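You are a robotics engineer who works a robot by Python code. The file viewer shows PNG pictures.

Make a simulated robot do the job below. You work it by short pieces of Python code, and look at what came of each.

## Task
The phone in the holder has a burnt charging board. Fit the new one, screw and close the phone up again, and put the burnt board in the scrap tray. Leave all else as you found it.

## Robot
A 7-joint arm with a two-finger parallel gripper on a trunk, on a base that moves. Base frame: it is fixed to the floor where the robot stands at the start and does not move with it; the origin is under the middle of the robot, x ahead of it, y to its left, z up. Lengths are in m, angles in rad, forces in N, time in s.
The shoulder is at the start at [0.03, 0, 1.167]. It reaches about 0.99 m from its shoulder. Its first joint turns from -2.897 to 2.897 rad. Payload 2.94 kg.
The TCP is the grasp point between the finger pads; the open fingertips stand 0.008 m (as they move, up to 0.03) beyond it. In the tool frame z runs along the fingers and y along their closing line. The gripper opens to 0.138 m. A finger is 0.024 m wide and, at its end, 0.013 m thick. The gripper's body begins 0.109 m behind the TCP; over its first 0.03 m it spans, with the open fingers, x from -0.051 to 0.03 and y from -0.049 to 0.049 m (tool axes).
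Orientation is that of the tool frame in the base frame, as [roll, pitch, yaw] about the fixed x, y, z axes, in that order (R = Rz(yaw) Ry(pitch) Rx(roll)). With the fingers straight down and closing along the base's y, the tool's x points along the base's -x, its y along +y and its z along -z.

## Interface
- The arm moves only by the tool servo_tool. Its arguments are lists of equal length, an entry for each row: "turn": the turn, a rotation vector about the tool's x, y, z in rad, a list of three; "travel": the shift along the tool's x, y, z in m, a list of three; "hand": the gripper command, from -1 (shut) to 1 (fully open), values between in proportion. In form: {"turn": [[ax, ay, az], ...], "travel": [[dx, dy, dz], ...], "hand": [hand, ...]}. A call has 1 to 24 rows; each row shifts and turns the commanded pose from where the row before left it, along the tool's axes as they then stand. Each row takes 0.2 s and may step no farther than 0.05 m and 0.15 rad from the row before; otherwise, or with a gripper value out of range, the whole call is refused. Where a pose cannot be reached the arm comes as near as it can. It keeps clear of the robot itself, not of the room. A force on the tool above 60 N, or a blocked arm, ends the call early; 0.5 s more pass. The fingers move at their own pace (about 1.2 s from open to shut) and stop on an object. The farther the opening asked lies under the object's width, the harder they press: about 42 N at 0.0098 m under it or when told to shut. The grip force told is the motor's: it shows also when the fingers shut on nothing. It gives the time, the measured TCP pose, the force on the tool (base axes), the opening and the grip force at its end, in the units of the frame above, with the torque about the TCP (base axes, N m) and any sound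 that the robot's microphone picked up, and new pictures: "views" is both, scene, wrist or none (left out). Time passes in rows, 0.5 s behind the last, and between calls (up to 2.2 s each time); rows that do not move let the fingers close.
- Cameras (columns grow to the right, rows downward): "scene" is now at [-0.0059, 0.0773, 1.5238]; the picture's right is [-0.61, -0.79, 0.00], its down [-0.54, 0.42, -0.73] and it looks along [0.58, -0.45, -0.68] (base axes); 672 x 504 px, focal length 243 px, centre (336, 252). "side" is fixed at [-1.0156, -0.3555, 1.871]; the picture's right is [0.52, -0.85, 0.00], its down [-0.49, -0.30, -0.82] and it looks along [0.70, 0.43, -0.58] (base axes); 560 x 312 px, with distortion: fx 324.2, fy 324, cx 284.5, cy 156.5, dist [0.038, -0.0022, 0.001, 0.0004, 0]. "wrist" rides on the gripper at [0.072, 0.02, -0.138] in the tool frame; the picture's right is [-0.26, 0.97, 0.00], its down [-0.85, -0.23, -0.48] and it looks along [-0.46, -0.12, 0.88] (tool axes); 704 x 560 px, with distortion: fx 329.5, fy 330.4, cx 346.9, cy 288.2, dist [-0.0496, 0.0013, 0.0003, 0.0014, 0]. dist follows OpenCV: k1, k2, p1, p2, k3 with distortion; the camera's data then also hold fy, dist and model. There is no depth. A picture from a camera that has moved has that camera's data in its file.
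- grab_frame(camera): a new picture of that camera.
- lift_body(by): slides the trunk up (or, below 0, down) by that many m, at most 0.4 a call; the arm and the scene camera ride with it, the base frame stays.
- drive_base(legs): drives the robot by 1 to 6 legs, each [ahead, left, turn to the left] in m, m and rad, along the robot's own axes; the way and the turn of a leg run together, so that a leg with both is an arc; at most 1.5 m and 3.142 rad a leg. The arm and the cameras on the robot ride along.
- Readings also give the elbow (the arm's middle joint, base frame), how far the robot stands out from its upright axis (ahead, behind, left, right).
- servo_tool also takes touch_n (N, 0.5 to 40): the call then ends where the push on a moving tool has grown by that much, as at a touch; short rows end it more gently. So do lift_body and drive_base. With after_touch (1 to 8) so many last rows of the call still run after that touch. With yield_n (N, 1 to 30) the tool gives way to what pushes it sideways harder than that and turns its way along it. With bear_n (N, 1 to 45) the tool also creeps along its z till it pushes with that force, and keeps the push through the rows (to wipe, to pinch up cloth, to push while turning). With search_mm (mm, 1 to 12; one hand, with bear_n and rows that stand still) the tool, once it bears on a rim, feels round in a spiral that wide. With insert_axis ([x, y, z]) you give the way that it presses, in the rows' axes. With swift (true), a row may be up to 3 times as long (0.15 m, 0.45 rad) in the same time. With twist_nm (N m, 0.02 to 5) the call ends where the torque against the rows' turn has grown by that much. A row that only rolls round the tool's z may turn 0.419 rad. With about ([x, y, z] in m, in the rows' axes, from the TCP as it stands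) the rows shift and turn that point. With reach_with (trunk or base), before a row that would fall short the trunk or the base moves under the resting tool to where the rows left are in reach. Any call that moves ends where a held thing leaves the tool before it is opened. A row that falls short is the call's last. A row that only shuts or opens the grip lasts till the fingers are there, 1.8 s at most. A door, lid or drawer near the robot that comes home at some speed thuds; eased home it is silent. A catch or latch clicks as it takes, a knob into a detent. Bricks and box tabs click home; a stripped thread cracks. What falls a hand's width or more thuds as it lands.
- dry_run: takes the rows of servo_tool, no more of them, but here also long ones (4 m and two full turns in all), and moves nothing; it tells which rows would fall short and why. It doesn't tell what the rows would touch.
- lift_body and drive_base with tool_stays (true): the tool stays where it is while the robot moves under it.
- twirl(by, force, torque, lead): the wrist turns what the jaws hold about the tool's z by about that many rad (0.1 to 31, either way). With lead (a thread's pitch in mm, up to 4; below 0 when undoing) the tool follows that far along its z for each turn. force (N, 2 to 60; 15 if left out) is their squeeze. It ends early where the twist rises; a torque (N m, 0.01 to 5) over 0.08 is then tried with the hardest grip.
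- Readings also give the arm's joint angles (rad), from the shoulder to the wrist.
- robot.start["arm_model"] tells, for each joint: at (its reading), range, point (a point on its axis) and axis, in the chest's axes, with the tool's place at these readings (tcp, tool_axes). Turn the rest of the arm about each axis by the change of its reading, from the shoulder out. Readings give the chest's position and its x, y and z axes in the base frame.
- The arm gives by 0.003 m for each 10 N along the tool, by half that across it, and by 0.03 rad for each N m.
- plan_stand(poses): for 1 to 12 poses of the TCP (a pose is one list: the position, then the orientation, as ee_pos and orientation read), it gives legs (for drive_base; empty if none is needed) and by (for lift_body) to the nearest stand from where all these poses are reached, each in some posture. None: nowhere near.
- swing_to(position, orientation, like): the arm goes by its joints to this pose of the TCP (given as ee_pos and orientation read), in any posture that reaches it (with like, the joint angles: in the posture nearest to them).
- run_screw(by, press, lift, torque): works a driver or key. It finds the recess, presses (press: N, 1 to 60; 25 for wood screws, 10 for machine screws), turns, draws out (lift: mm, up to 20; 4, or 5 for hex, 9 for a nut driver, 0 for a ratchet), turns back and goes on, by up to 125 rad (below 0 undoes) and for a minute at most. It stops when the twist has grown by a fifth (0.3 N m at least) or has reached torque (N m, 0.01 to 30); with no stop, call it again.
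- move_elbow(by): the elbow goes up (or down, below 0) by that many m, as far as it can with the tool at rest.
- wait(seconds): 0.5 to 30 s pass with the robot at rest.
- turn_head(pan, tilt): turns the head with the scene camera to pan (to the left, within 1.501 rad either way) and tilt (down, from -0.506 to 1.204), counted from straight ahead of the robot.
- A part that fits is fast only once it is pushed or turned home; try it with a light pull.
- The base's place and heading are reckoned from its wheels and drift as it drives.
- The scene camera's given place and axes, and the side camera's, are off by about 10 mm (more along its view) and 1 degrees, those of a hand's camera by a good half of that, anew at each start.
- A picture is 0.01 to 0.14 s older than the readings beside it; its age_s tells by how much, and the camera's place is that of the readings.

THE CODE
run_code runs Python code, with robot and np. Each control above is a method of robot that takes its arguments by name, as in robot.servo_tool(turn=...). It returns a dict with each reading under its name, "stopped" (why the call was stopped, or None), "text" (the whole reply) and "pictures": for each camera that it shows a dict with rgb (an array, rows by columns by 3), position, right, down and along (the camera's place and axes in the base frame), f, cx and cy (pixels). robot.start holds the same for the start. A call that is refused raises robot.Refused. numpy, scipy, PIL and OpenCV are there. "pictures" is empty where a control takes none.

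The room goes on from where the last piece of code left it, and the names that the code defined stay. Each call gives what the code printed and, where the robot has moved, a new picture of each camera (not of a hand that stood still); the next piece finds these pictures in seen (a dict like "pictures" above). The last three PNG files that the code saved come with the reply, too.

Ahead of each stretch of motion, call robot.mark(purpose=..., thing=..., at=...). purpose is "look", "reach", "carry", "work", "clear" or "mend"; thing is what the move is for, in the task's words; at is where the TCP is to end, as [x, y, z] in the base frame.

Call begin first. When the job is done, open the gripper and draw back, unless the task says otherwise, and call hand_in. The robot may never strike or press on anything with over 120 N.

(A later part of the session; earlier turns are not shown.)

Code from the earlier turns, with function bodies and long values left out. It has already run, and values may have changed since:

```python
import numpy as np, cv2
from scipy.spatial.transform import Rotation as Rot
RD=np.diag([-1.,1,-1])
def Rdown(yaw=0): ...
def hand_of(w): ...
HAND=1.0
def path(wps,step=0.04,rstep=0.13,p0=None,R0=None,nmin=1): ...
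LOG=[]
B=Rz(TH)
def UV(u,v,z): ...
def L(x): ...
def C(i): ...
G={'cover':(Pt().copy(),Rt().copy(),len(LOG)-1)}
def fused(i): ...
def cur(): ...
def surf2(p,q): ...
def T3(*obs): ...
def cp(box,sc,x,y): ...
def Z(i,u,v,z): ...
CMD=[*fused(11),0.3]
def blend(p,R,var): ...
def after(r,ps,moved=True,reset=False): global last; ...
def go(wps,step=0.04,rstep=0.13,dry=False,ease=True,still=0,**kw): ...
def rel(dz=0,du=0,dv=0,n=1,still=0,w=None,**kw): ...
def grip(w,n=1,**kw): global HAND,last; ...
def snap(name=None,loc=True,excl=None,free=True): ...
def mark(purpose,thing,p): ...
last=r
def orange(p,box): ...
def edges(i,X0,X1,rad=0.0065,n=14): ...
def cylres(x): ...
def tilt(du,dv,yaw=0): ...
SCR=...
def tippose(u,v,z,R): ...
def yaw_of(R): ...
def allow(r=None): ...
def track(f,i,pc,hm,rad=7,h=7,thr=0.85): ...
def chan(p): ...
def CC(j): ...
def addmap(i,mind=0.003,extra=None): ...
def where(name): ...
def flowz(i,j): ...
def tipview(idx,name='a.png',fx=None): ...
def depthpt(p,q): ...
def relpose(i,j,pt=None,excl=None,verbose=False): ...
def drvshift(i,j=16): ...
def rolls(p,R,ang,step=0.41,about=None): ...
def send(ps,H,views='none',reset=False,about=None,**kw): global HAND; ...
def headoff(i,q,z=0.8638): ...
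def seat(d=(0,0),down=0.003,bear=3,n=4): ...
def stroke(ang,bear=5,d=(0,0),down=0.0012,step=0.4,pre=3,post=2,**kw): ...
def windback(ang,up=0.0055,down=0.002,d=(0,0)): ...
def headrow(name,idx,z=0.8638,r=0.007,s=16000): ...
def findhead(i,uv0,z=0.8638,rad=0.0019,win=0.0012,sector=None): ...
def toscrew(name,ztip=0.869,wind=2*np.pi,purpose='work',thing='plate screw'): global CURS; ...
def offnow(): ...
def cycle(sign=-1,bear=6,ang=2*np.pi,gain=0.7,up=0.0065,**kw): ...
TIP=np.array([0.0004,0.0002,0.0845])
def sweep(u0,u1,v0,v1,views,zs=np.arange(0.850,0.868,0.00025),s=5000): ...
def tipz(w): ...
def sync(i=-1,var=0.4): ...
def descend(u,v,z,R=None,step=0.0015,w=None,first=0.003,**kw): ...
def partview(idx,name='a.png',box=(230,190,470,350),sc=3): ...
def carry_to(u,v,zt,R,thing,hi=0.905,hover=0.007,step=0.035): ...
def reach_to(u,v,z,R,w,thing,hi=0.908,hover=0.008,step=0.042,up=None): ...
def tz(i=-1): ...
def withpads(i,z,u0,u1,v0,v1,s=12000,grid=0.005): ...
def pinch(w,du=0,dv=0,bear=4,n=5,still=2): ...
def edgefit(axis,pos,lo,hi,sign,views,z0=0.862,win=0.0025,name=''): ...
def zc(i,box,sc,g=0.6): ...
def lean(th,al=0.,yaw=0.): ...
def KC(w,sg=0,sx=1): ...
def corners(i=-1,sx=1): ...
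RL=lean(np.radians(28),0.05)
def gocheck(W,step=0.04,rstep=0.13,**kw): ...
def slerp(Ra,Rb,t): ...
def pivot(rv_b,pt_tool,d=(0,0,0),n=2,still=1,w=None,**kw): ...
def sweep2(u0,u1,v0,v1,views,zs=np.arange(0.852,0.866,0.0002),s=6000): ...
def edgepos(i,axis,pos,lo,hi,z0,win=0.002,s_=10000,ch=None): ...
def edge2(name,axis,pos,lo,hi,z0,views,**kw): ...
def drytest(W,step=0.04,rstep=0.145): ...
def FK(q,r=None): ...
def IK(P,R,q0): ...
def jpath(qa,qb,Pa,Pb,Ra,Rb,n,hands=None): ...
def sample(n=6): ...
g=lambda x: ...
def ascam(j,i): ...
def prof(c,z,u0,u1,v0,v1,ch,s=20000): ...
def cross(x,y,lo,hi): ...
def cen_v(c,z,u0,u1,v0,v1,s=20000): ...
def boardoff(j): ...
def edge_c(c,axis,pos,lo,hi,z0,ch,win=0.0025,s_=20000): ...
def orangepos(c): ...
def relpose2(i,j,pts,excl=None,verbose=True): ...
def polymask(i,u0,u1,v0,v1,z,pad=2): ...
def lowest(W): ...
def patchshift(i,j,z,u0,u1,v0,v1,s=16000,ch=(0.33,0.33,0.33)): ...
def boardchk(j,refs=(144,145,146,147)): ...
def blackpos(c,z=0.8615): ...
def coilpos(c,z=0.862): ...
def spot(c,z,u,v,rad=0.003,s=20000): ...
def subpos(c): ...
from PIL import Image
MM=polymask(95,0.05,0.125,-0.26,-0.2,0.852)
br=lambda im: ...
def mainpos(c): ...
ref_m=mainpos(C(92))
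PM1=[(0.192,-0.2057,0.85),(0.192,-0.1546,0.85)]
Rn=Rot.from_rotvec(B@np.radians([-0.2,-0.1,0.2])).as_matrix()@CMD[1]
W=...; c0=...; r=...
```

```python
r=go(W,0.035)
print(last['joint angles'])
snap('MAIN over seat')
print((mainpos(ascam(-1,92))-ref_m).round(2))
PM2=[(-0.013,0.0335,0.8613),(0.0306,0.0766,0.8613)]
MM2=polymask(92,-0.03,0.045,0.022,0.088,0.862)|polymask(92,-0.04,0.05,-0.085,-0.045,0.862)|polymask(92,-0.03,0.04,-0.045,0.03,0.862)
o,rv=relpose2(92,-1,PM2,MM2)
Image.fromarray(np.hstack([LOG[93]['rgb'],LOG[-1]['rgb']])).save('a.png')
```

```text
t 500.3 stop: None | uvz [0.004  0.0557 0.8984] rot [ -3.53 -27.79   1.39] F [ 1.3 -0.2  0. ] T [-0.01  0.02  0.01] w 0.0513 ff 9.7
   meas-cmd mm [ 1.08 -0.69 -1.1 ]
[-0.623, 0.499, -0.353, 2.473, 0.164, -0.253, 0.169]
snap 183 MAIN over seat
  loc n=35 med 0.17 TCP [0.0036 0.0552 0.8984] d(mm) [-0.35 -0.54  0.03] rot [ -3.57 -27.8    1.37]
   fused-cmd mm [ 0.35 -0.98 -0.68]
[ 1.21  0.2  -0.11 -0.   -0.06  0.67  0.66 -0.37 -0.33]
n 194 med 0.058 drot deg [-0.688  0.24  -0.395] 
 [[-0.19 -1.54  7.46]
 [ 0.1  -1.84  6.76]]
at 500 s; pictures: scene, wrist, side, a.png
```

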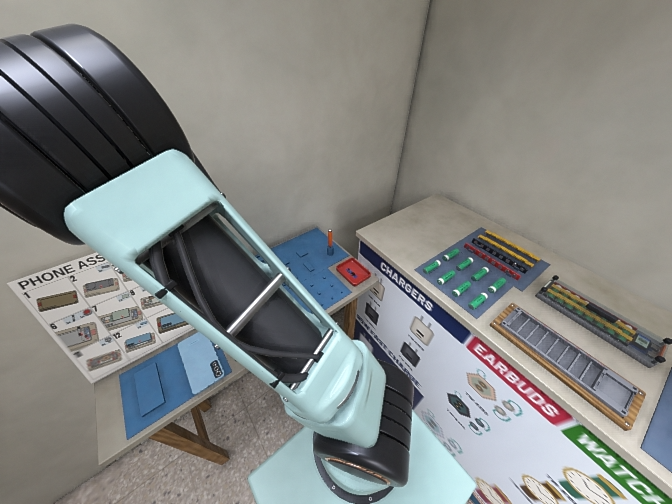

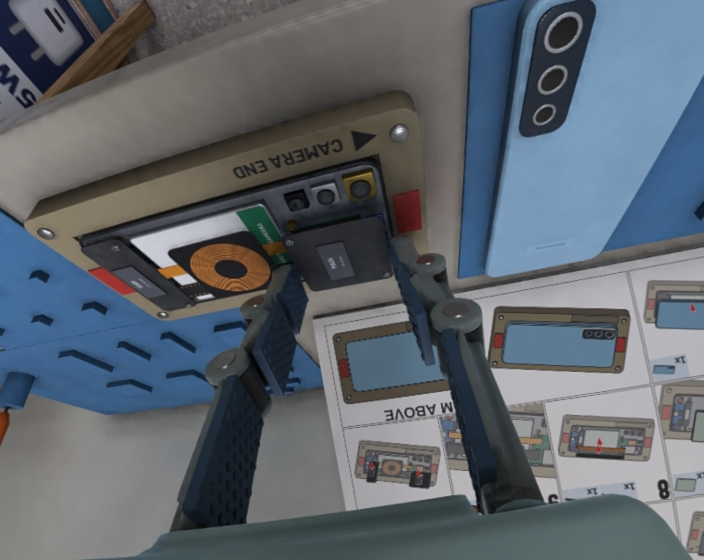

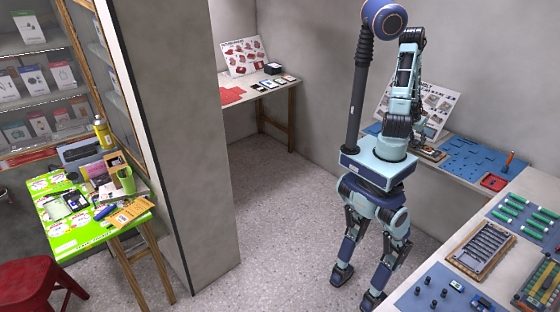

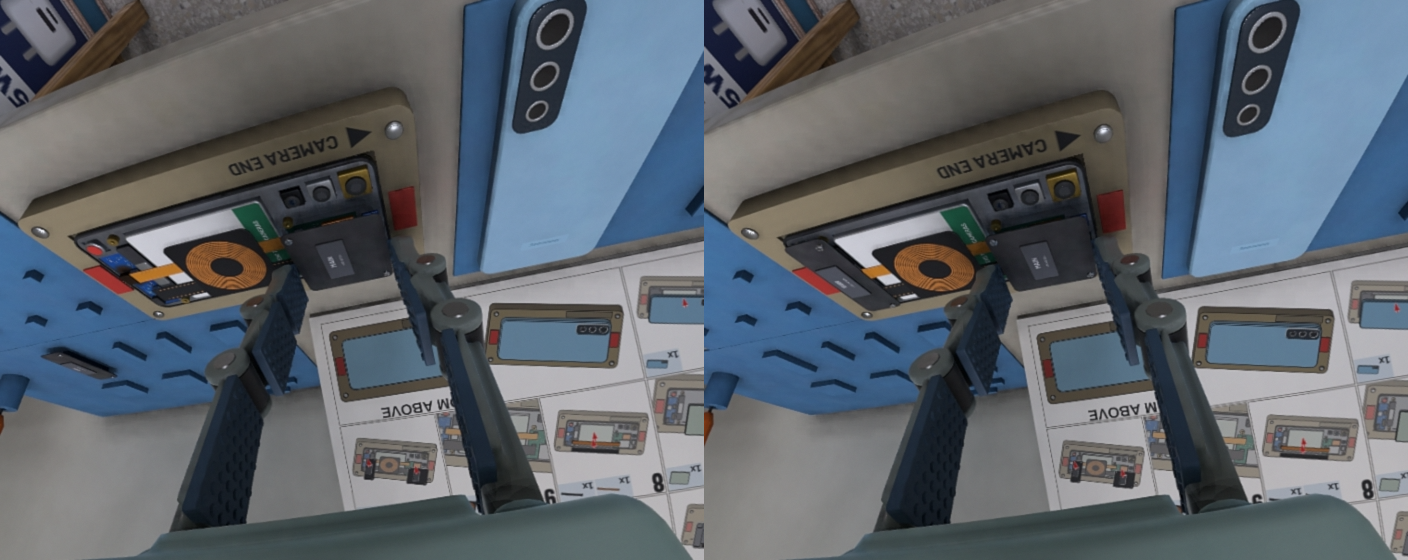

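```python
r=pivot(np.radians([0.2,-0.2,0.4]),KC(0.051),d=(-0.0006,0.0014,-0.0036),n=2,still=1,touch_n=4)
snap('MAIN hover2')
print('in-hand',(mainpos(ascam(-1,92))-ref_m).round(2))
o,rv=relpose2(92,-1,PM2,MM2)
```

```text
t 501.1 stop: None | uvz [0.0019 0.0583 0.8941] rot [ -3.07 -28.25   1.68] F [-0.1 -0.3 -0.7] T [-0.03 -0.05  0.02] w 0.0513 ff 9.7
   meas-cmd mm [-0.63  0.9  -1.4 ]
snap 184 MAIN hover2
  loc n=32 med 0.15 TCP [0.0026 0.0567 0.8944] d(mm) [ 0.71 -1.66  0.32] rot [ -3.   -28.23   1.6 ]
   fused-cmd mm [ 0.26 -1.01 -0.69]
in-hand [ 1.21  0.19 -0.12  0.   -0.07  0.58  0.74 -0.37 -0.31]
n 194 med 0.064 drot deg [-0.349 -0.019 -0.006] 
 [[-0.84  0.1   3.38]
 [-0.84  0.09  3.13]]
at 501 s; pictures: scene, wrist, side
```

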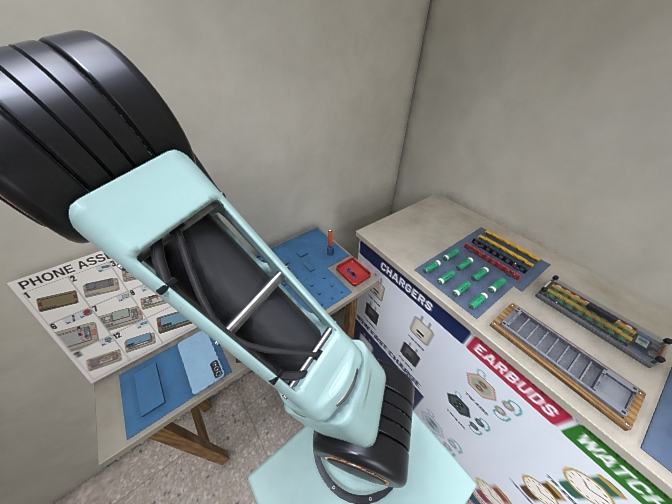

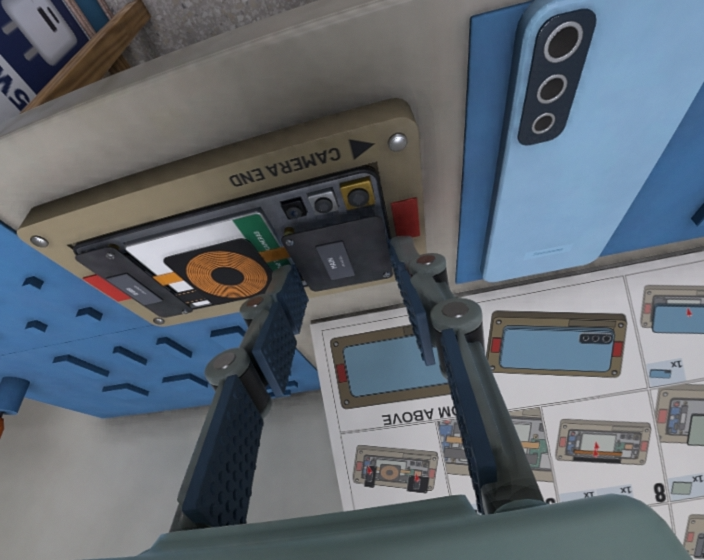

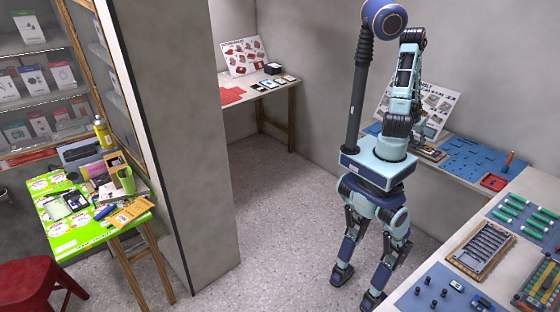

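```python
r=rel(dz=-0.0022,n=3,still=1,touch_n=4)
snap('MAIN hover3')
print('in-hand',(mainpos(ascam(-1,92))-ref_m).round(2))
print('world',(mainpos(C(-1))-ref_m).round(2))
o,rv=relpose2(92,-1,PM2,MM2)
```

```text
t 502.1 stop: None | uvz [0.0032 0.0578 0.8919] rot [ -3.07 -28.25   1.68] F [-0.5 -0.5  0.6] T [0.02 0.02 0.05] w 0.0513 ff 10.0
   meas-cmd mm [ 0.86  0.11 -1.01]
snap 185 MAIN hover3
  loc n=31 med 0.14 TCP [0.003  0.0572 0.8926] d(mm) [-0.24 -0.6   0.71] rot [ -3.04 -28.23   1.58]
   fused-cmd mm [ 0.42 -0.52 -0.06]
in-hand [ 1.19  0.18 -0.13  0.03 -0.05  0.17 -0.12 -0.08 -0.77]
world [ 2.54  0.5   0.1   0.23 -0.05  1.32 -0.22  0.69 -0.22]
n 194 med 0.054 drot deg [-0.311 -0.011  0.006] 
 [[-0.72  0.7   1.91]
 [-0.73  0.71  1.69]]
at 502 s; pictures: scene, wrist, side
```

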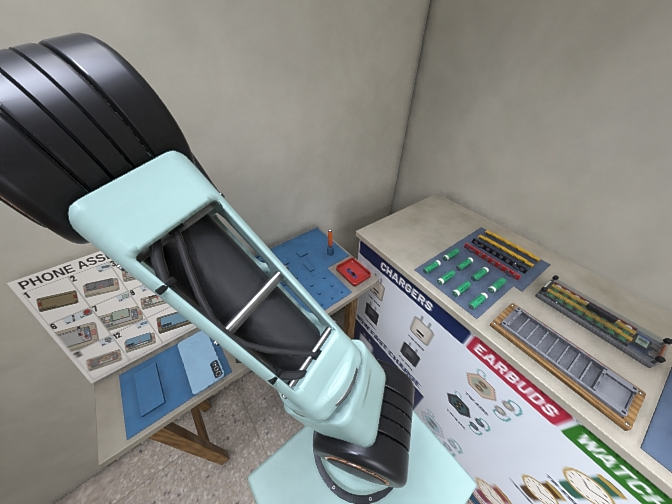

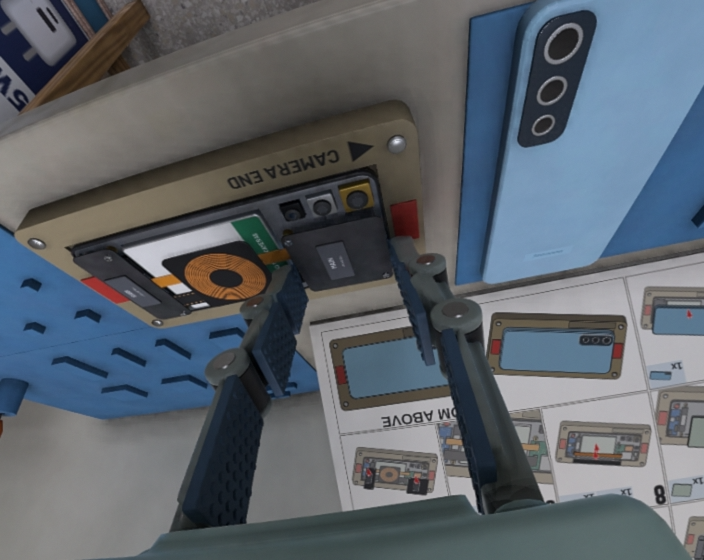

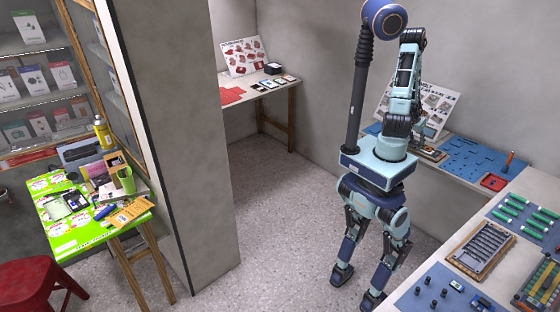

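```python
rows=[]
for box in [(272,225,312,260),(368,255,408,290)]:
    rows.append(np.hstack([cv2.resize(np.clip(LOG[i]['rgb'][box[1]:box[3],box[0]:box[2]].astype('f4')*1.7,0,255).astype('u1'),None,fx=9,fy=9,interpolation=cv2.INTER_CUBIC) for i in (92,183,184,185)]))
Image.fromarray(np.vstack(rows)).save('a.png')
```

```text
at 502 s; pictures: a.png
```

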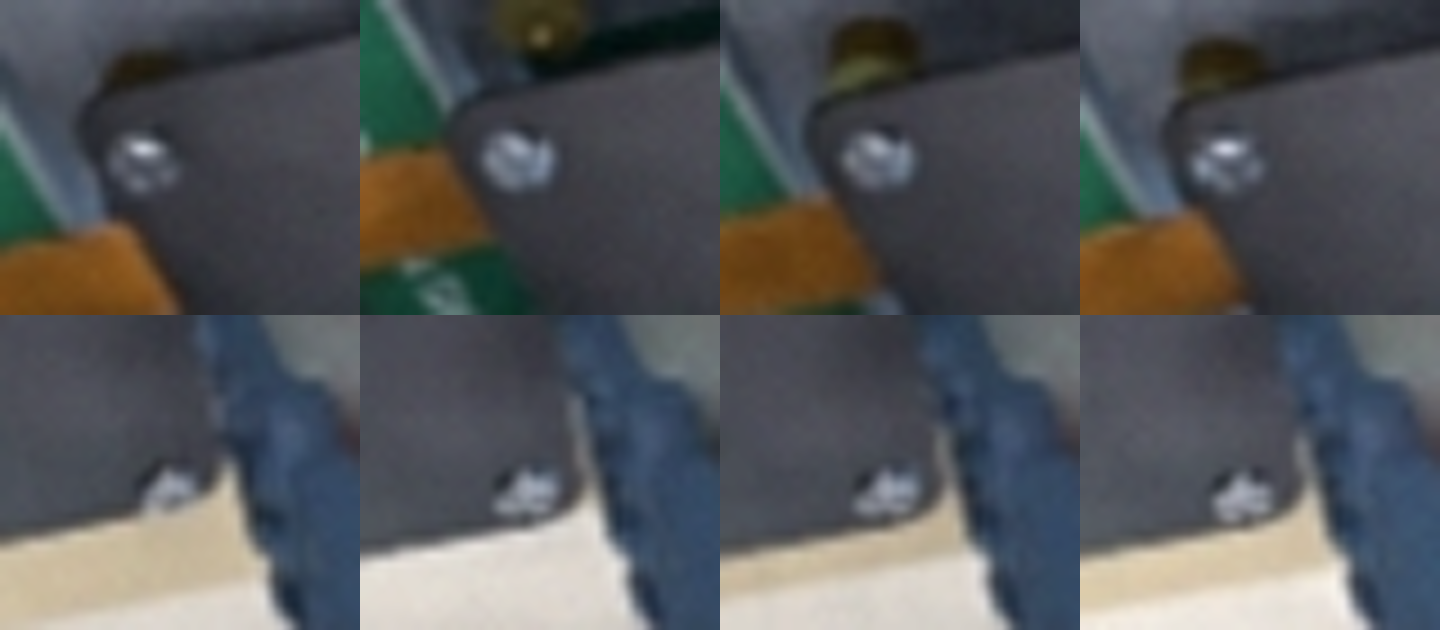

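```python
mark('work','MAIN plate',UV(0.0029,0.0564,0.8905))
c0=L(CMD[0])
r=descend(c0[0],c0[1]-0.0007,c0[2]-0.0028,first=0.0007,step=0.0007,touch_n=5)
snap('MAIN down')
print('in-hand',(mainpos(ascam(-1,92))-ref_m).round(2))
print('world',(mainpos(C(-1))-ref_m).round(2))
o,rv=relpose2(92,-1,PM2,MM2)
```

```text
t 503.1 stop: None | uvz [0.0026 0.0571 0.8918] rot [ -3.01 -28.19   1.62] F [0.7 0.1 2.8] T [ 0.06 -0.02  0.  ] w 0.0513 ff 10.0
snap 186 MAIN down
  loc n=32 med 0.14 TCP [0.0025 0.0566 0.8914] d(mm) [-0.16 -0.43 -0.43] rot [ -3.07 -28.17   1.56]
   fused-cmd mm [-0.13 -0.35  1.5 ]
in-hand [ 1.19  0.41 -0.12 -0.02 -0.06  1.24 -0.02  0.17 -0.21]
world [ 0.52  0.54 -0.13  0.07 -0.08  0.74 -0.07 -0.19 -0.07]
n 194 med 0.043 drot deg [-0.282 -0.074  0.018] 
 [[-0.99  0.06  0.29]
 [-1.    0.08  0.13]]
at 503 s; pictures: scene, wrist, side
```

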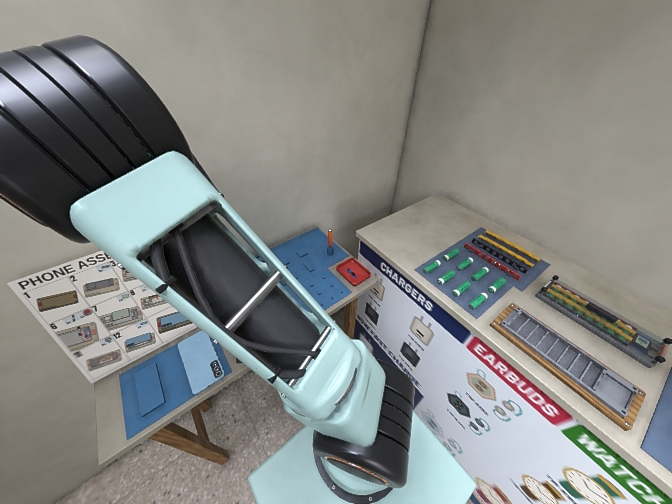

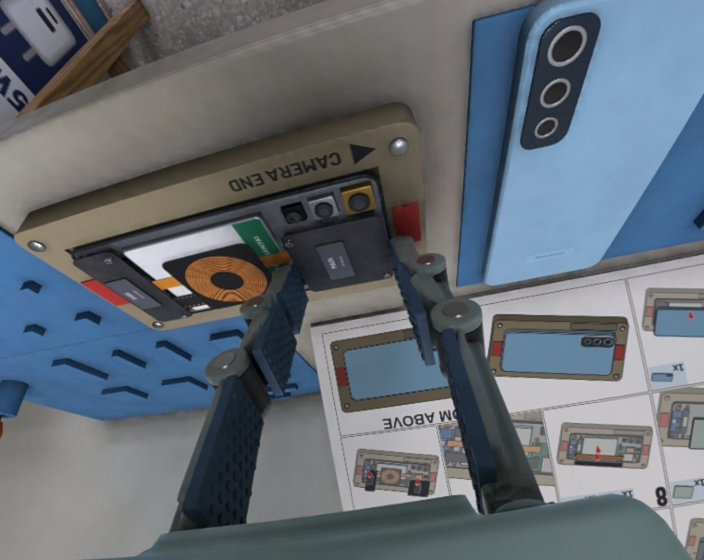

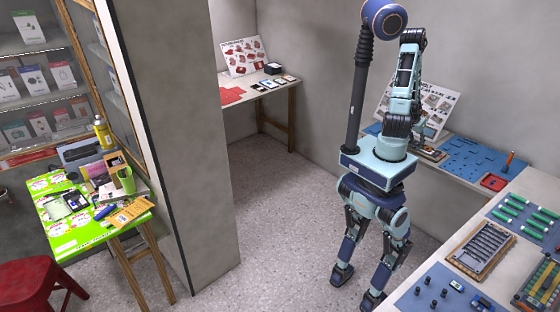

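```python
r=rel(dz=-0.0012,du=0.0002,n=3,still=1,touch_n=4)
snap('MAIN down2')
print('in-hand',(mainpos(ascam(-1,92))-ref_m).round(2))
print('world',(mainpos(C(-1))-ref_m).round(2))
o,rv=relpose2(92,-1,PM2,MM2)
```

```text
t 504.1 stop: None | uvz [0.0027 0.0571 0.8915] rot [ -3.01 -28.19   1.68] F [ 0.2 -0.4  5.6] T [-0.04  0.04  0.06] w 0.0513 ff 9.7
   > heard: snap
snap 187 MAIN down2
  loc n=32 med 0.16 TCP [0.0025 0.0566 0.8911] d(mm) [-0.18 -0.46 -0.41] rot [ -3.07 -28.21   1.59]
   fused-cmd mm [-0.25 -0.36  2.42]
in-hand [ 1.17  0.3  -0.12  0.01 -0.06  1.03  0.2   0.26 -0.27]
world [ 0.27  0.37 -0.05  0.07 -0.08  0.27  0.23 -0.19  0.  ]
n 194 med 0.044 drot deg [-0.271 -0.124  0.044] 
 [[-0.84  0.04 -0.05]
 [-0.88  0.07 -0.16]]
at 504 s; pictures: scene, wrist, side
```

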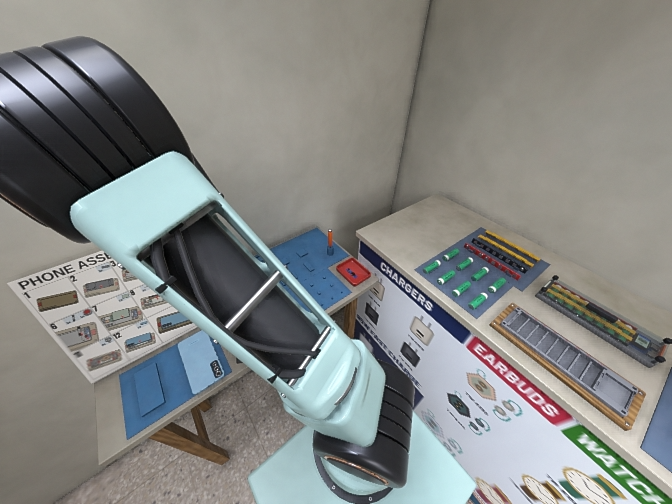

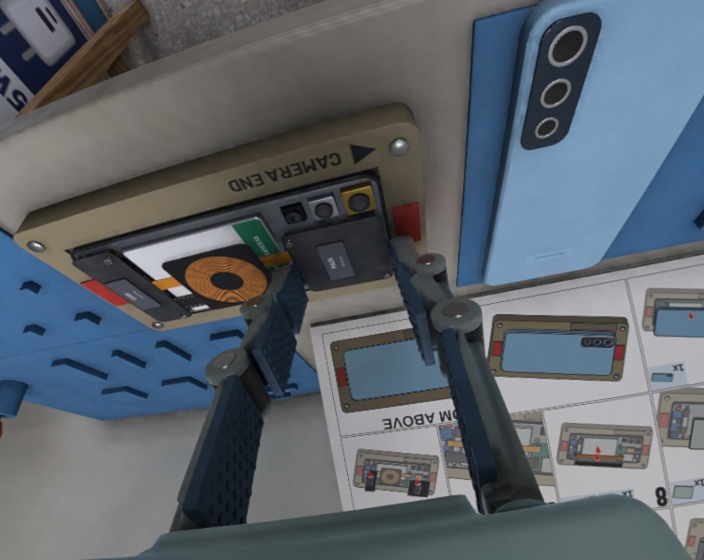

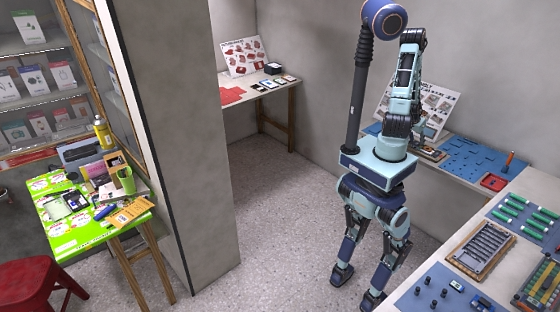

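```python
mark('clear','MAIN plate',UV(0.002,0.055,0.905))
c0=L(CMD[0]);R0=CMD[1];h=hand_of(0.0555)
ps=[(UV(c0[0],c0[1],c0[2]+0.0014),R0)]*3+[(UV(c0[0],c0[1],c0[2]+dz),R0) for dz in (0.003,0.006,0.013)]
r=send(ps,[HAND,h,h,h,h,h])
snap('MAIN released')
print('world',(mainpos(C(-1))-ref_m).round(2))
o,rv=relpose2(92,-1,PM2,MM2)
for i in (12,13,14,15,16,67,68,69): 
    P,R=fused(i);print(i,LOG[i]['name'],L(P),round(LOG[i]['w'],4), np.degrees(Rot.from_matrix(B.T@R@RD.T).as_euler('xyz')).round(2))
print(G['driver'],G['driver2'])
```

```text
t 506.0 stop: None | uvz [0.0037 0.0551 0.901 ] rot [ -3.01 -28.19   1.68] F [ 0.8  0.7 -0.7] T [ 0.03 -0.   -0.01] w 0.0559 ff 0.1
   meas-cmd mm [ 0.96 -1.89 -0.67]
snap 188 MAIN released
  loc n=34 med 0.14 TCP [0.0036 0.0555 0.9015] d(mm) [-0.14  0.34  0.46] rot [ -3.03 -28.24   1.59]
   fused-cmd mm [ 0.57 -1.06 -0.04]
world [-0.12 -0.07  0.05  0.01 -0.09 -0.14  0.23 -0.28 -0.04]
n 193 med 0.074 drot deg [-0.23  -0.171  0.041] 
 [[ 0.08 -1.07 10.31]
 [ 0.05 -1.04 10.26]]
12 over driver [ 0.1249 -0.3559  1.0061] 0.0405 [ 0.02  0.37 -0.11]
13 over driver 2 [ 0.1248 -0.356   1.0065] 0.0405 [-0.14  0.32 -0.24]
14 around driver [ 0.1242 -0.3551  0.9279] 0.0334 [ 0.11 -0.13 -0.24]
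15 driver gripped [ 0.1225 -0.3548  0.9261] 0.0163 [-0.21 -0.56  0.29]
16 driver lifted [ 0.1217 -0.3533  0.9768] 0.0163 [-0.22 -0.47  0.28]
67 over cup [ 0.1238 -0.3535  0.9686] 0.0163 [-0.28 -0.01 20.03]
68 in cup [ 0.1226 -0.3553  0.9276] 0.0163 [ 0.18 -0.19 20.19]
69 driver released [ 0.1226 -0.3553  0.9276] 0.0397 [ 0.18 -0.19 20.2 ]
(array([ 0.6729, -0.6144,  0.9261]), array([[-0.9572,  0.2894,  0.0073],
       [ 0.2894,  0.9572, -0.007 ],
       [-0.009 , -0.0046, -0.9999]]), 15) (array([ 0.6732, -0.6145,  0.9275]), array([[-0.9984, -0.0566,  0.0038],
       [-0.0566,  0.9984,  0.0038],
       [-0.004 ,  0.0036, -1.    ]]), 68)
at 506 s; pictures: scene, wrist, side
```

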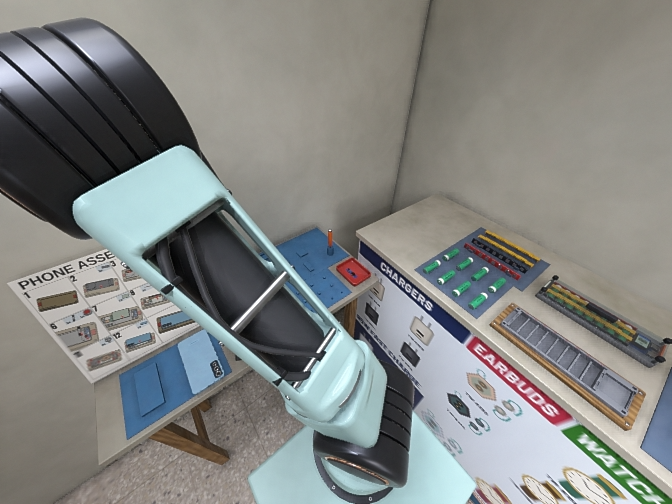

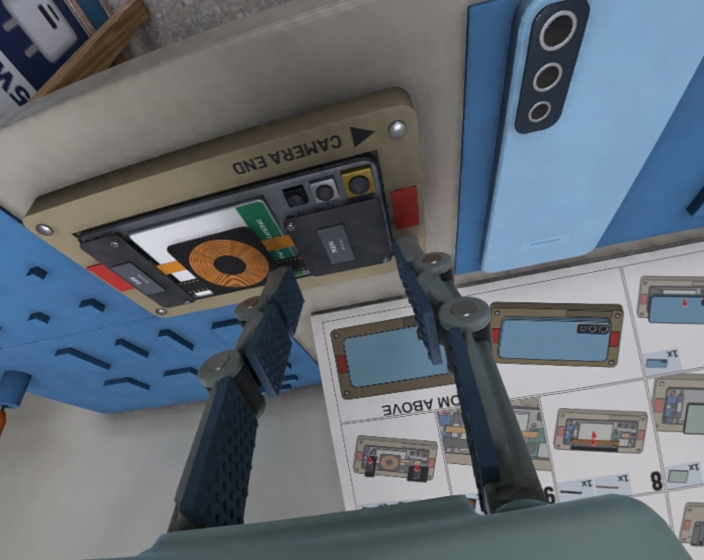

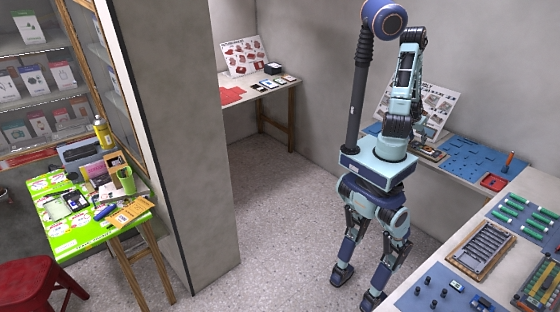

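```python
print(SCR,TIP)
Image.fromarray(np.vstack([np.hstack([LOG[13]['rgb'],LOG[15]['rgb']]),np.hstack([LOG[68]['rgb'],LOG[69]['rgb']])])).save('a.png')
for i in range(16,70): print(i,LOG[i]['name'],L(fused(i)[0]), np.degrees(Rot.from_matrix(B.T@fused(i)[1]@RD.T).as_euler('xyz')).round(1))
```

```text
{'sub_far': array([ 0.0304, -0.0581]), 'sub_near': array([-0.0313, -0.0579]), 'main_near': array([-0.013 ,  0.0336]), 'main_far': array([0.0306, 0.0766])} [0.0004 0.0002 0.0845]
16 driver lifted [ 0.1217 -0.3533  0.9768] [-0.2 -0.5  0.3]
17 tip over sub_far [ 0.0305 -0.0582  0.955 ] [-0.3 -0.   0.2]
18 aim sub_far [ 0.0305 -0.0584  0.9515] [-0.3 -0.1  0.2]
19 after undo 1 [ 0.0344 -0.0575  0.9501] [  -0.3    0.6 -177.3]
20 aim [ 0.0309 -0.0574  0.9517] [  0.1  -0.2 -98.1]
21 touch [ 0.0285 -0.0576  0.9468] [  0.1  -0.2 -98.1]
22 slid [ 0.03   -0.0569  0.9468] [  0.   -0.2 -98.1]
23 turned [ 0.0308 -0.0571  0.9471] [-0.3  0.3  2.1]
24 turned2 [ 0.0306 -0.0589  0.9467] [-0.1 -0.1 94. ]
25 stroke1 end [ 0.0312 -0.0586  0.9472] [  0.  -0. 180.]
26 wound back [ 0.0304 -0.0587  0.9483] [  0.3   0.1 180. ]
27 stroke2 end [ 0.0307 -0.0582  0.9476] [  0.    0.4 179.7]
28 wound back [ 0.031  -0.0581  0.9481] [  0.2   0.  180. ]
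29 stroke end [ 0.0308 -0.0583  0.9482] [  0.1   0.2 179.9]
30 wound back [ 0.0298 -0.0585  0.9488] [  0.1   0.3 179.9]
31 stroke end [ 0.0305 -0.0581  0.9483] [  0.2  -0.1 180. ]
32 lifted [ 0.03   -0.0579  0.9545] [  0.1   0.1 180. ]
33 wound back [ 0.0301 -0.0578  0.9496] [  0.1   0.1 179.9]
34 stroke end [ 0.0317 -0.0581  0.9483] [  0.1  -0.2 179.6]
35 wound back [ 0.0309 -0.058   0.951 ] [   0.    0. -180.]
36 stroke end [ 0.0308 -0.0582  0.9485] [ -0.    0.3 179.9]
37 over sub_near [-0.0297 -0.0574  0.9524] [  0.4  -0.3 179.8]
38 seated [-0.03   -0.0571  0.9475] [   0.3   -0.4 -180. ]
39 catch [-0.0318 -0.0575  0.9476] [  0.1  -0.  -54.2]
40 stroke end [-0.0301 -0.0575  0.9478] [  0.3  -0.1 180. ]
41 wound back [-0.03   -0.0579  0.9492] [  0.2  -0.3 179.8]
42 stroke end [-0.0314 -0.0578  0.9472] [   0.1    0.4 -179.9]
43 wound back [-0.0308 -0.0581  0.9499] [  0.1   0.2 180. ]
44 stroke end [-0.0307 -0.0575  0.9478] [   0.3    0.  -180. ]
45 wound back [-0.0305 -0.0577  0.9488] [   0.2    0.1 -180. ]
46 stroke end [-0.0303 -0.0576  0.9489] [  0.5   0.1 179.5]
47 wound back [-0.0313 -0.0578  0.9499] [  0.2   0.1 180. ]
48 stroke end [-0.0302 -0.0576  0.949 ] [  0.3  -0.3 179.6]
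49 over main_near [-0.0144  0.0331  0.9529] [ -0.2   0.4 179.9]
50 seated [-0.0146  0.0335  0.9475] [ -0.3   0.6 179.9]
51 stroke end [-0.0135  0.0334  0.9479] [ -0.1   0.3 179.8]
52 wound back [-0.0134  0.0334  0.9501] [  0.    0.3 179.9]
53 stroke end [-0.0136  0.0335  0.9485] [ -0.    0.4 179.8]
54 wound back [-0.0145  0.0325  0.9508] [  -0.3    0.5 -180. ]
55 stroke end [-0.014   0.0336  0.9487] [  0.    0.5 179.8]
56 wound back [-0.0139  0.0336  0.9508] [ -0.    0.4 179.9]
57 stroke end [-0.0133  0.0332  0.9491] [ -0.1   0.4 179.6]
58 over main_far [0.0302 0.0762 0.9528] [ -0.1  -0.1 179.8]
59 seated [0.0302 0.0761 0.948 ] [ -0.2  -0.1 179.9]
60 stroke end [0.0305 0.0768 0.9483] [ -0.1  -0.  179.7]
61 wound back [0.0311 0.0761 0.9505] [ -0.2  -0.1 179.9]
62 stroke end [0.0306 0.0771 0.9488] [  0.2  -0.1 179.7]
63 wound back [0.0314 0.078  0.9511] [ -0.1  -0.1 179.9]
64 stroke end [0.0305 0.0773 0.9494] [  0.1   0.1 179.6]
65 wound back [0.031  0.0772 0.9517] [ -0.    0.1 179.7]
66 stroke end [0.0312 0.0769 0.9494] [ -0.   -0.1 179.7]
67 over cup [ 0.1238 -0.3535  0.9686] [-0.3 -0.  20. ]
68 in cup [ 0.1226 -0.3553  0.9276] [ 0.2 -0.2 20.2]
69 driver released [ 0.1226 -0.3553  0.9276] [ 0.2 -0.2 20.2]
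at 506 s; pictures: a.png
```

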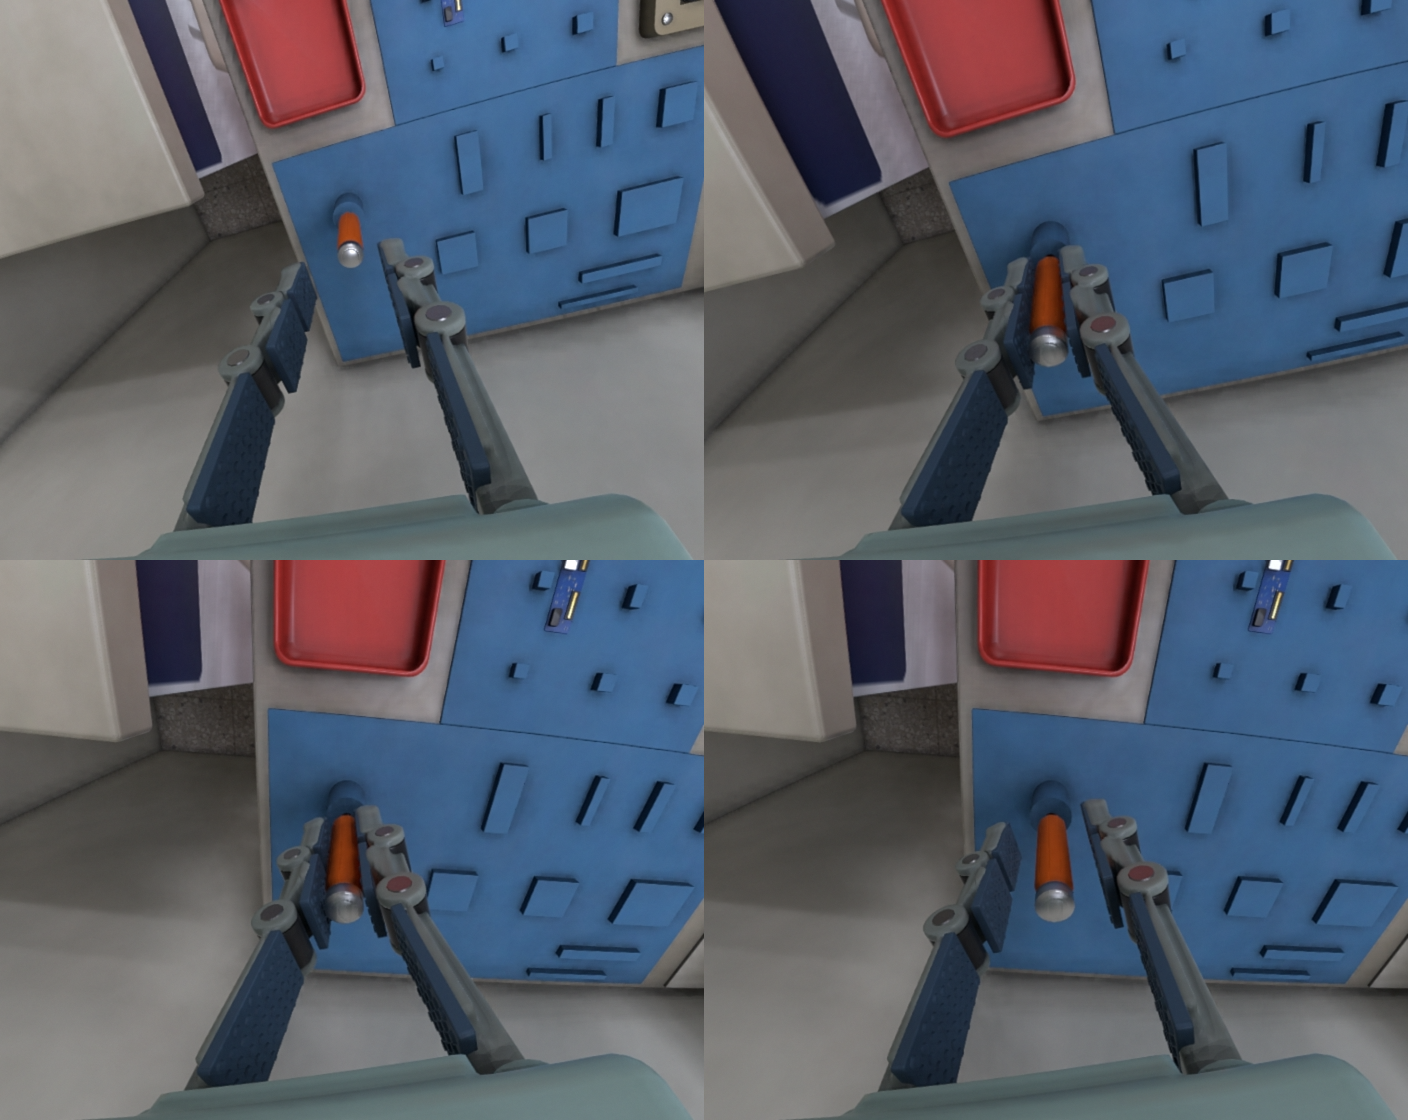

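```python
R20=Rdown(np.radians(20));R0=CMD[1];h4=hand_of(0.038)
W=[(UV(0.008,0.02,0.925),slerp(R0,R20,0.12)),(UV(0.10,-0.27,1.002),slerp(R0,R20,0.92),h4),(UV(0.119,-0.335,1.008),R20),(UV(0.1226,-0.3545,1.000),R20),(UV(0.1226,-0.3545,0.9268),R20)]
print(drytest(W,0.045))
ps,H=path(W,0.045,0.145,CMD[0],CMD[1]);q=np.array(last['joint angles'])
for p,R in ps:
    q=IK(p,R,q);print(L(p).round(3),q.round(2), lowest([(p,R)]))
Image.fromarray(np.hstack([zc(i,(310,230,390,380),5) for i in (15,68,69)])).save('a.png')
```

```text
(13, 'every row is in reach')
[0.008 0.02  0.925] [-0.38  0.38 -0.26  2.46 -0.01 -0.1   0.11] [np.float64(0.8913)]
[ 0.021 -0.021  0.936] [-0.03  0.35 -0.03  2.38 -0.08  0.04 -0.02] [np.float64(0.9023)]
[ 0.034 -0.063  0.947] [ 0.24  0.36  0.12  2.28 -0.05  0.19 -0.22] [np.float64(0.9134)]
[ 0.047 -0.104  0.958] [ 0.38  0.39  0.18  2.16 -0.03  0.34 -0.38] [np.float64(0.9247)]
[ 0.061 -0.146  0.969] [ 0.47  0.44  0.19  2.02 -0.03  0.5  -0.49] [np.float64(0.9362)]
[ 0.074 -0.187  0.98 ] [ 0.52  0.5   0.18  1.86 -0.05  0.65 -0.58] [np.float64(0.9479)]
[ 0.087 -0.229  0.991] [ 0.56  0.57  0.17  1.69 -0.07  0.81 -0.66] [np.float64(0.9598)]
[ 0.1   -0.27   1.002] [ 0.58  0.66  0.16  1.49 -0.1   0.97 -0.73] [np.float64(0.9719)]
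[ 0.11  -0.302  1.005] [ 0.61  0.73  0.15  1.35 -0.11  1.05 -0.78] [np.float64(0.9753)]
[ 0.119 -0.335  1.008] [ 0.63  0.81  0.15  1.19 -0.12  1.15 -0.83] [np.float64(0.9787)]
[ 0.123 -0.354  1.   ] [ 0.64  0.86  0.14  1.12 -0.12  1.17 -0.85] [np.float64(0.9707)]
[ 0.123 -0.354  0.963] [ 0.64  0.9   0.14  1.15 -0.12  1.09 -0.85] [np.float64(0.9341)]
[ 0.123 -0.354  0.927] [ 0.64  0.95  0.14  1.17 -0.13  1.03 -0.85] [np.float64(0.8975)]
at 506 s; pictures: scene, wrist, side, a.png
```

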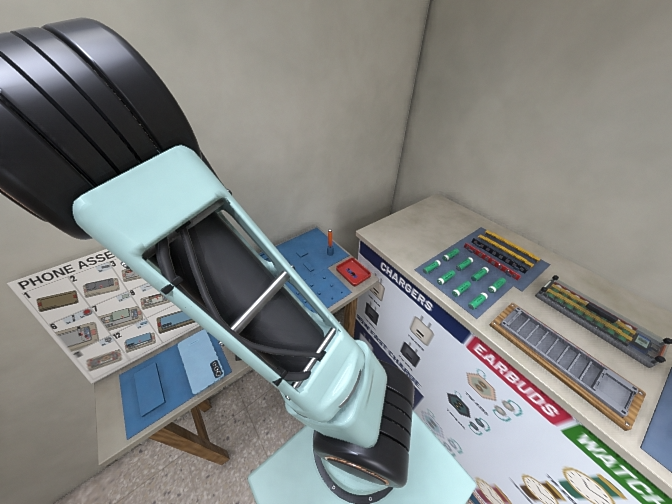

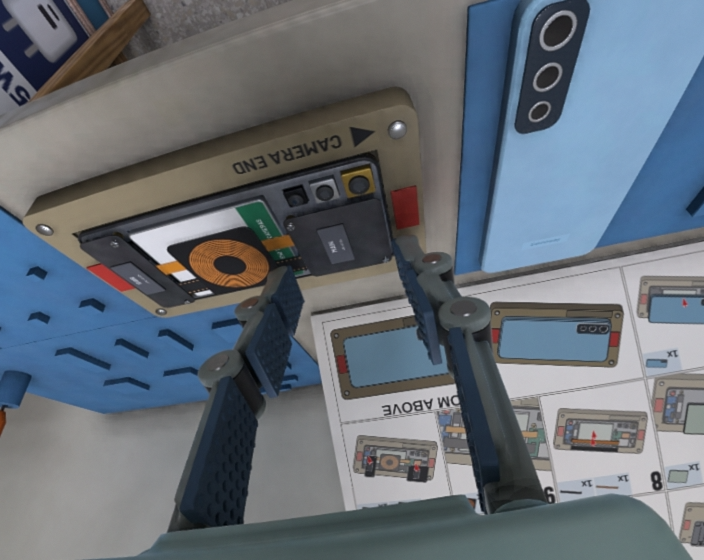

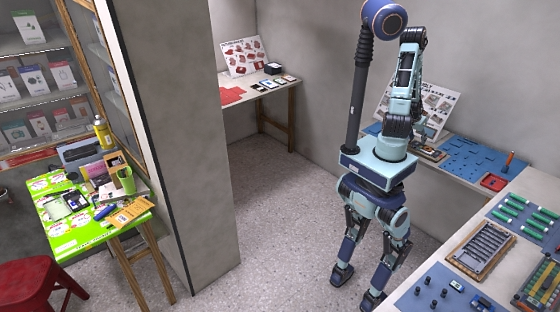

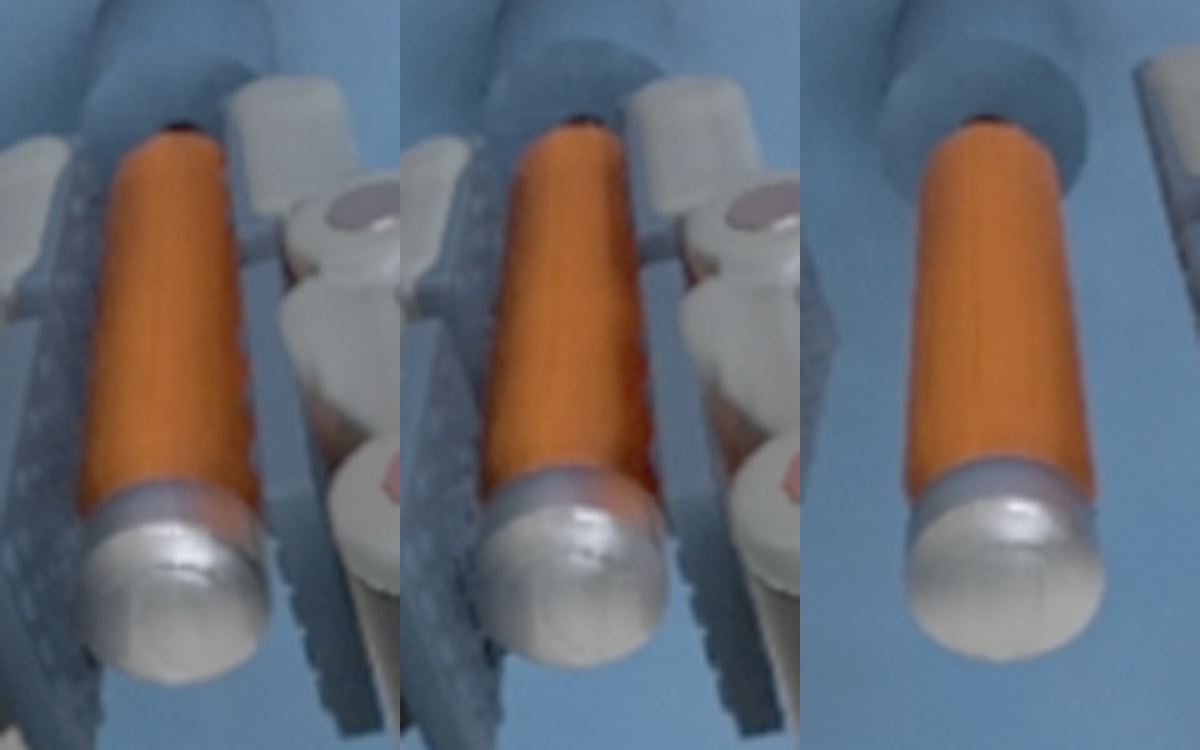

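```python
mark('reach','screwdriver',UV(0.1226,-0.3545,0.9262))
W=[(UV(0.006,0.035,0.917),slerp(R0,R20,0.07)),(UV(0.10,-0.27,1.002),slerp(R0,R20,0.92),h4),(UV(0.119,-0.335,1.009),R20),(UV(0.1226,-0.3545,1.003),R20),(UV(0.1226,-0.3545,0.9315),R20)]
r=gocheck(W,0.04)
print(last['joint angles'])
snap('around driver')
print(relpose(69,-1,pt=np.zeros(3),verbose=True))
Image.fromarray(np.hstack([zc(i,(290,210,410,380),4) for i in (68,69,-1)])).save('a.png')
```

```text
t 509.7 stop: None | uvz [ 0.1229 -0.3538  0.9333] rot [-0.21  0.11 20.02] F [-0.9  0.1 -0.1] T [ 0.04 -0.05  0.02] w 0.038 ff 0.0
   meas-cmd mm [0.27 0.67 1.8 ]
[0.712, 0.955, 0.274, 1.171, -0.26, 1.047, -0.771]
snap 189 around driver
  loc n=25 med 0.23 TCP [ 0.1228 -0.3537  0.9334] d(mm) [-0.07  0.09  0.07] rot [-0.16  0.04 19.99]
   fused-cmd mm [0.09 0.49 1.12]
n 46 med 0.099 drot [-0.414  0.089 -0.201]
[0.23 1.68 5.86]
at 510 s; pictures: scene, wrist, side, a.png
```

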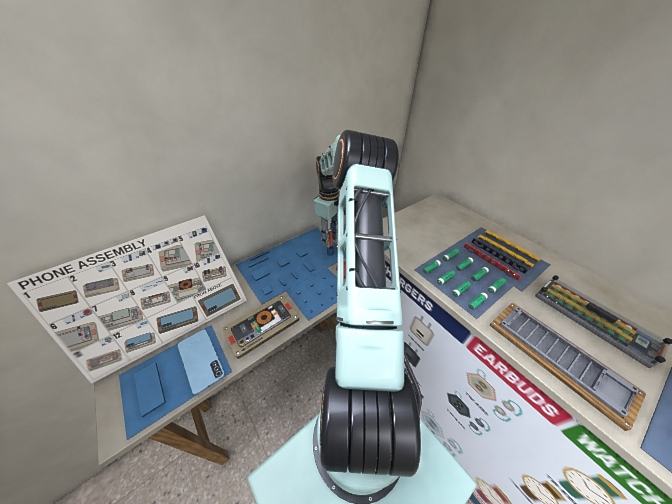

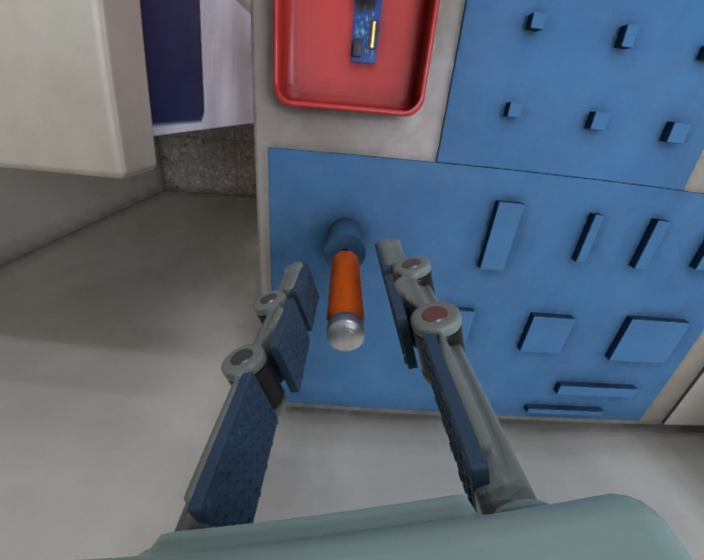

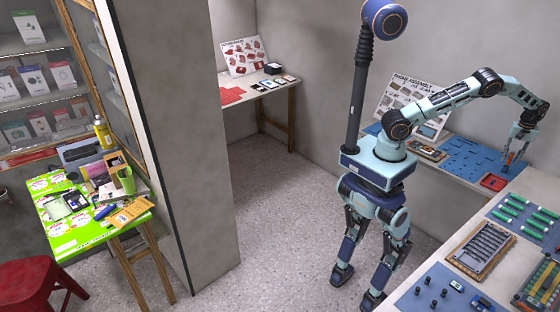

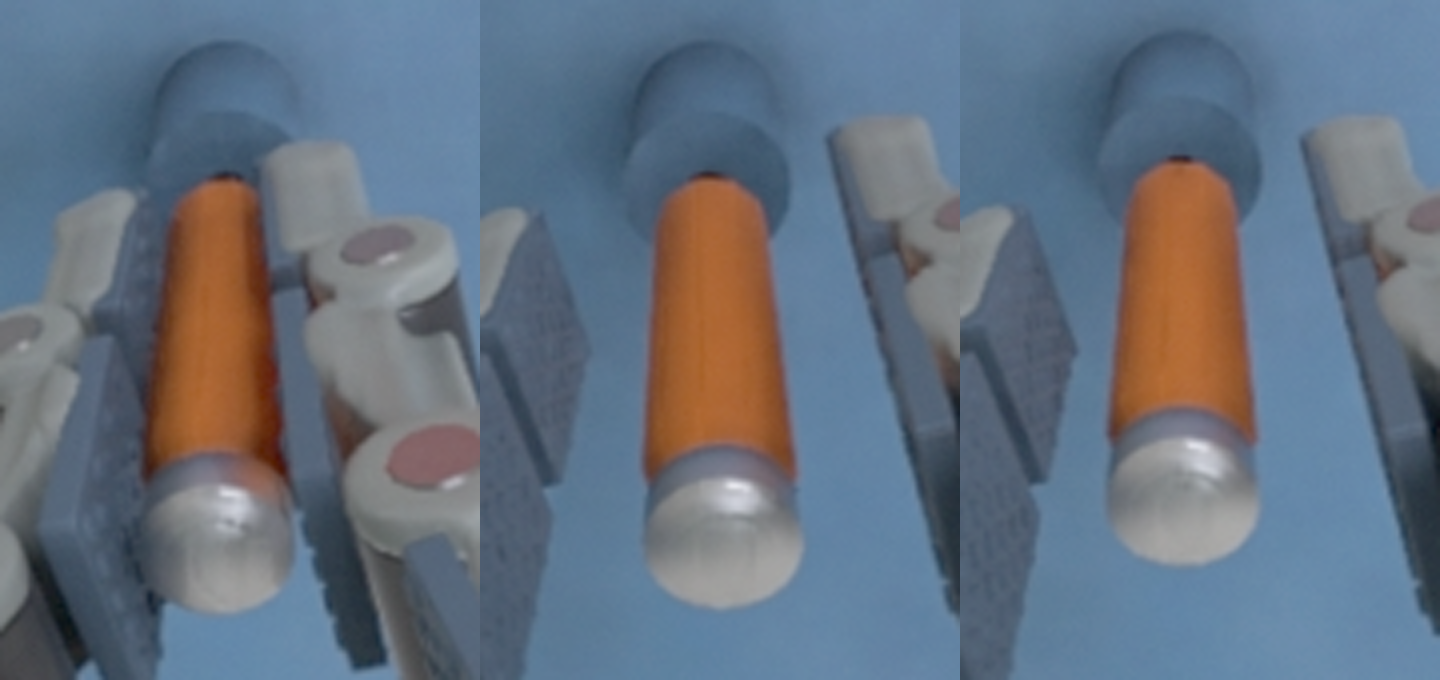

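```python
r=rel(dz=-0.0058,du=-0.0002,dv=-0.0011,n=2,still=1,w=0.028)
snap('at driver')
print(relpose(69,-1,pt=np.zeros(3),verbose=True))
```

```text
t 510.6 stop: None | uvz [ 0.1231 -0.3553  0.9259] rot [-0.21  0.   20.02] F [ 0.  -0.4 -0.8] T [ 0.05 -0.02 -0.01] w 0.0282 ff 0.0
   meas-cmd mm [ 0.6  -0.   -0.55]
snap 190 at driver
  loc n=26 med 0.26 TCP [ 0.123  -0.3554  0.9262] d(mm) [-0.16 -0.1   0.34] rot [-0.17  0.02 19.95]
   fused-cmd mm [ 0.25 -0.1  -0.04]
n 45 med 0.078 drot [-0.401  0.083 -0.231]
[ 0.4  -0.21 -1.18]
at 511 s; pictures: scene, wrist, side
```

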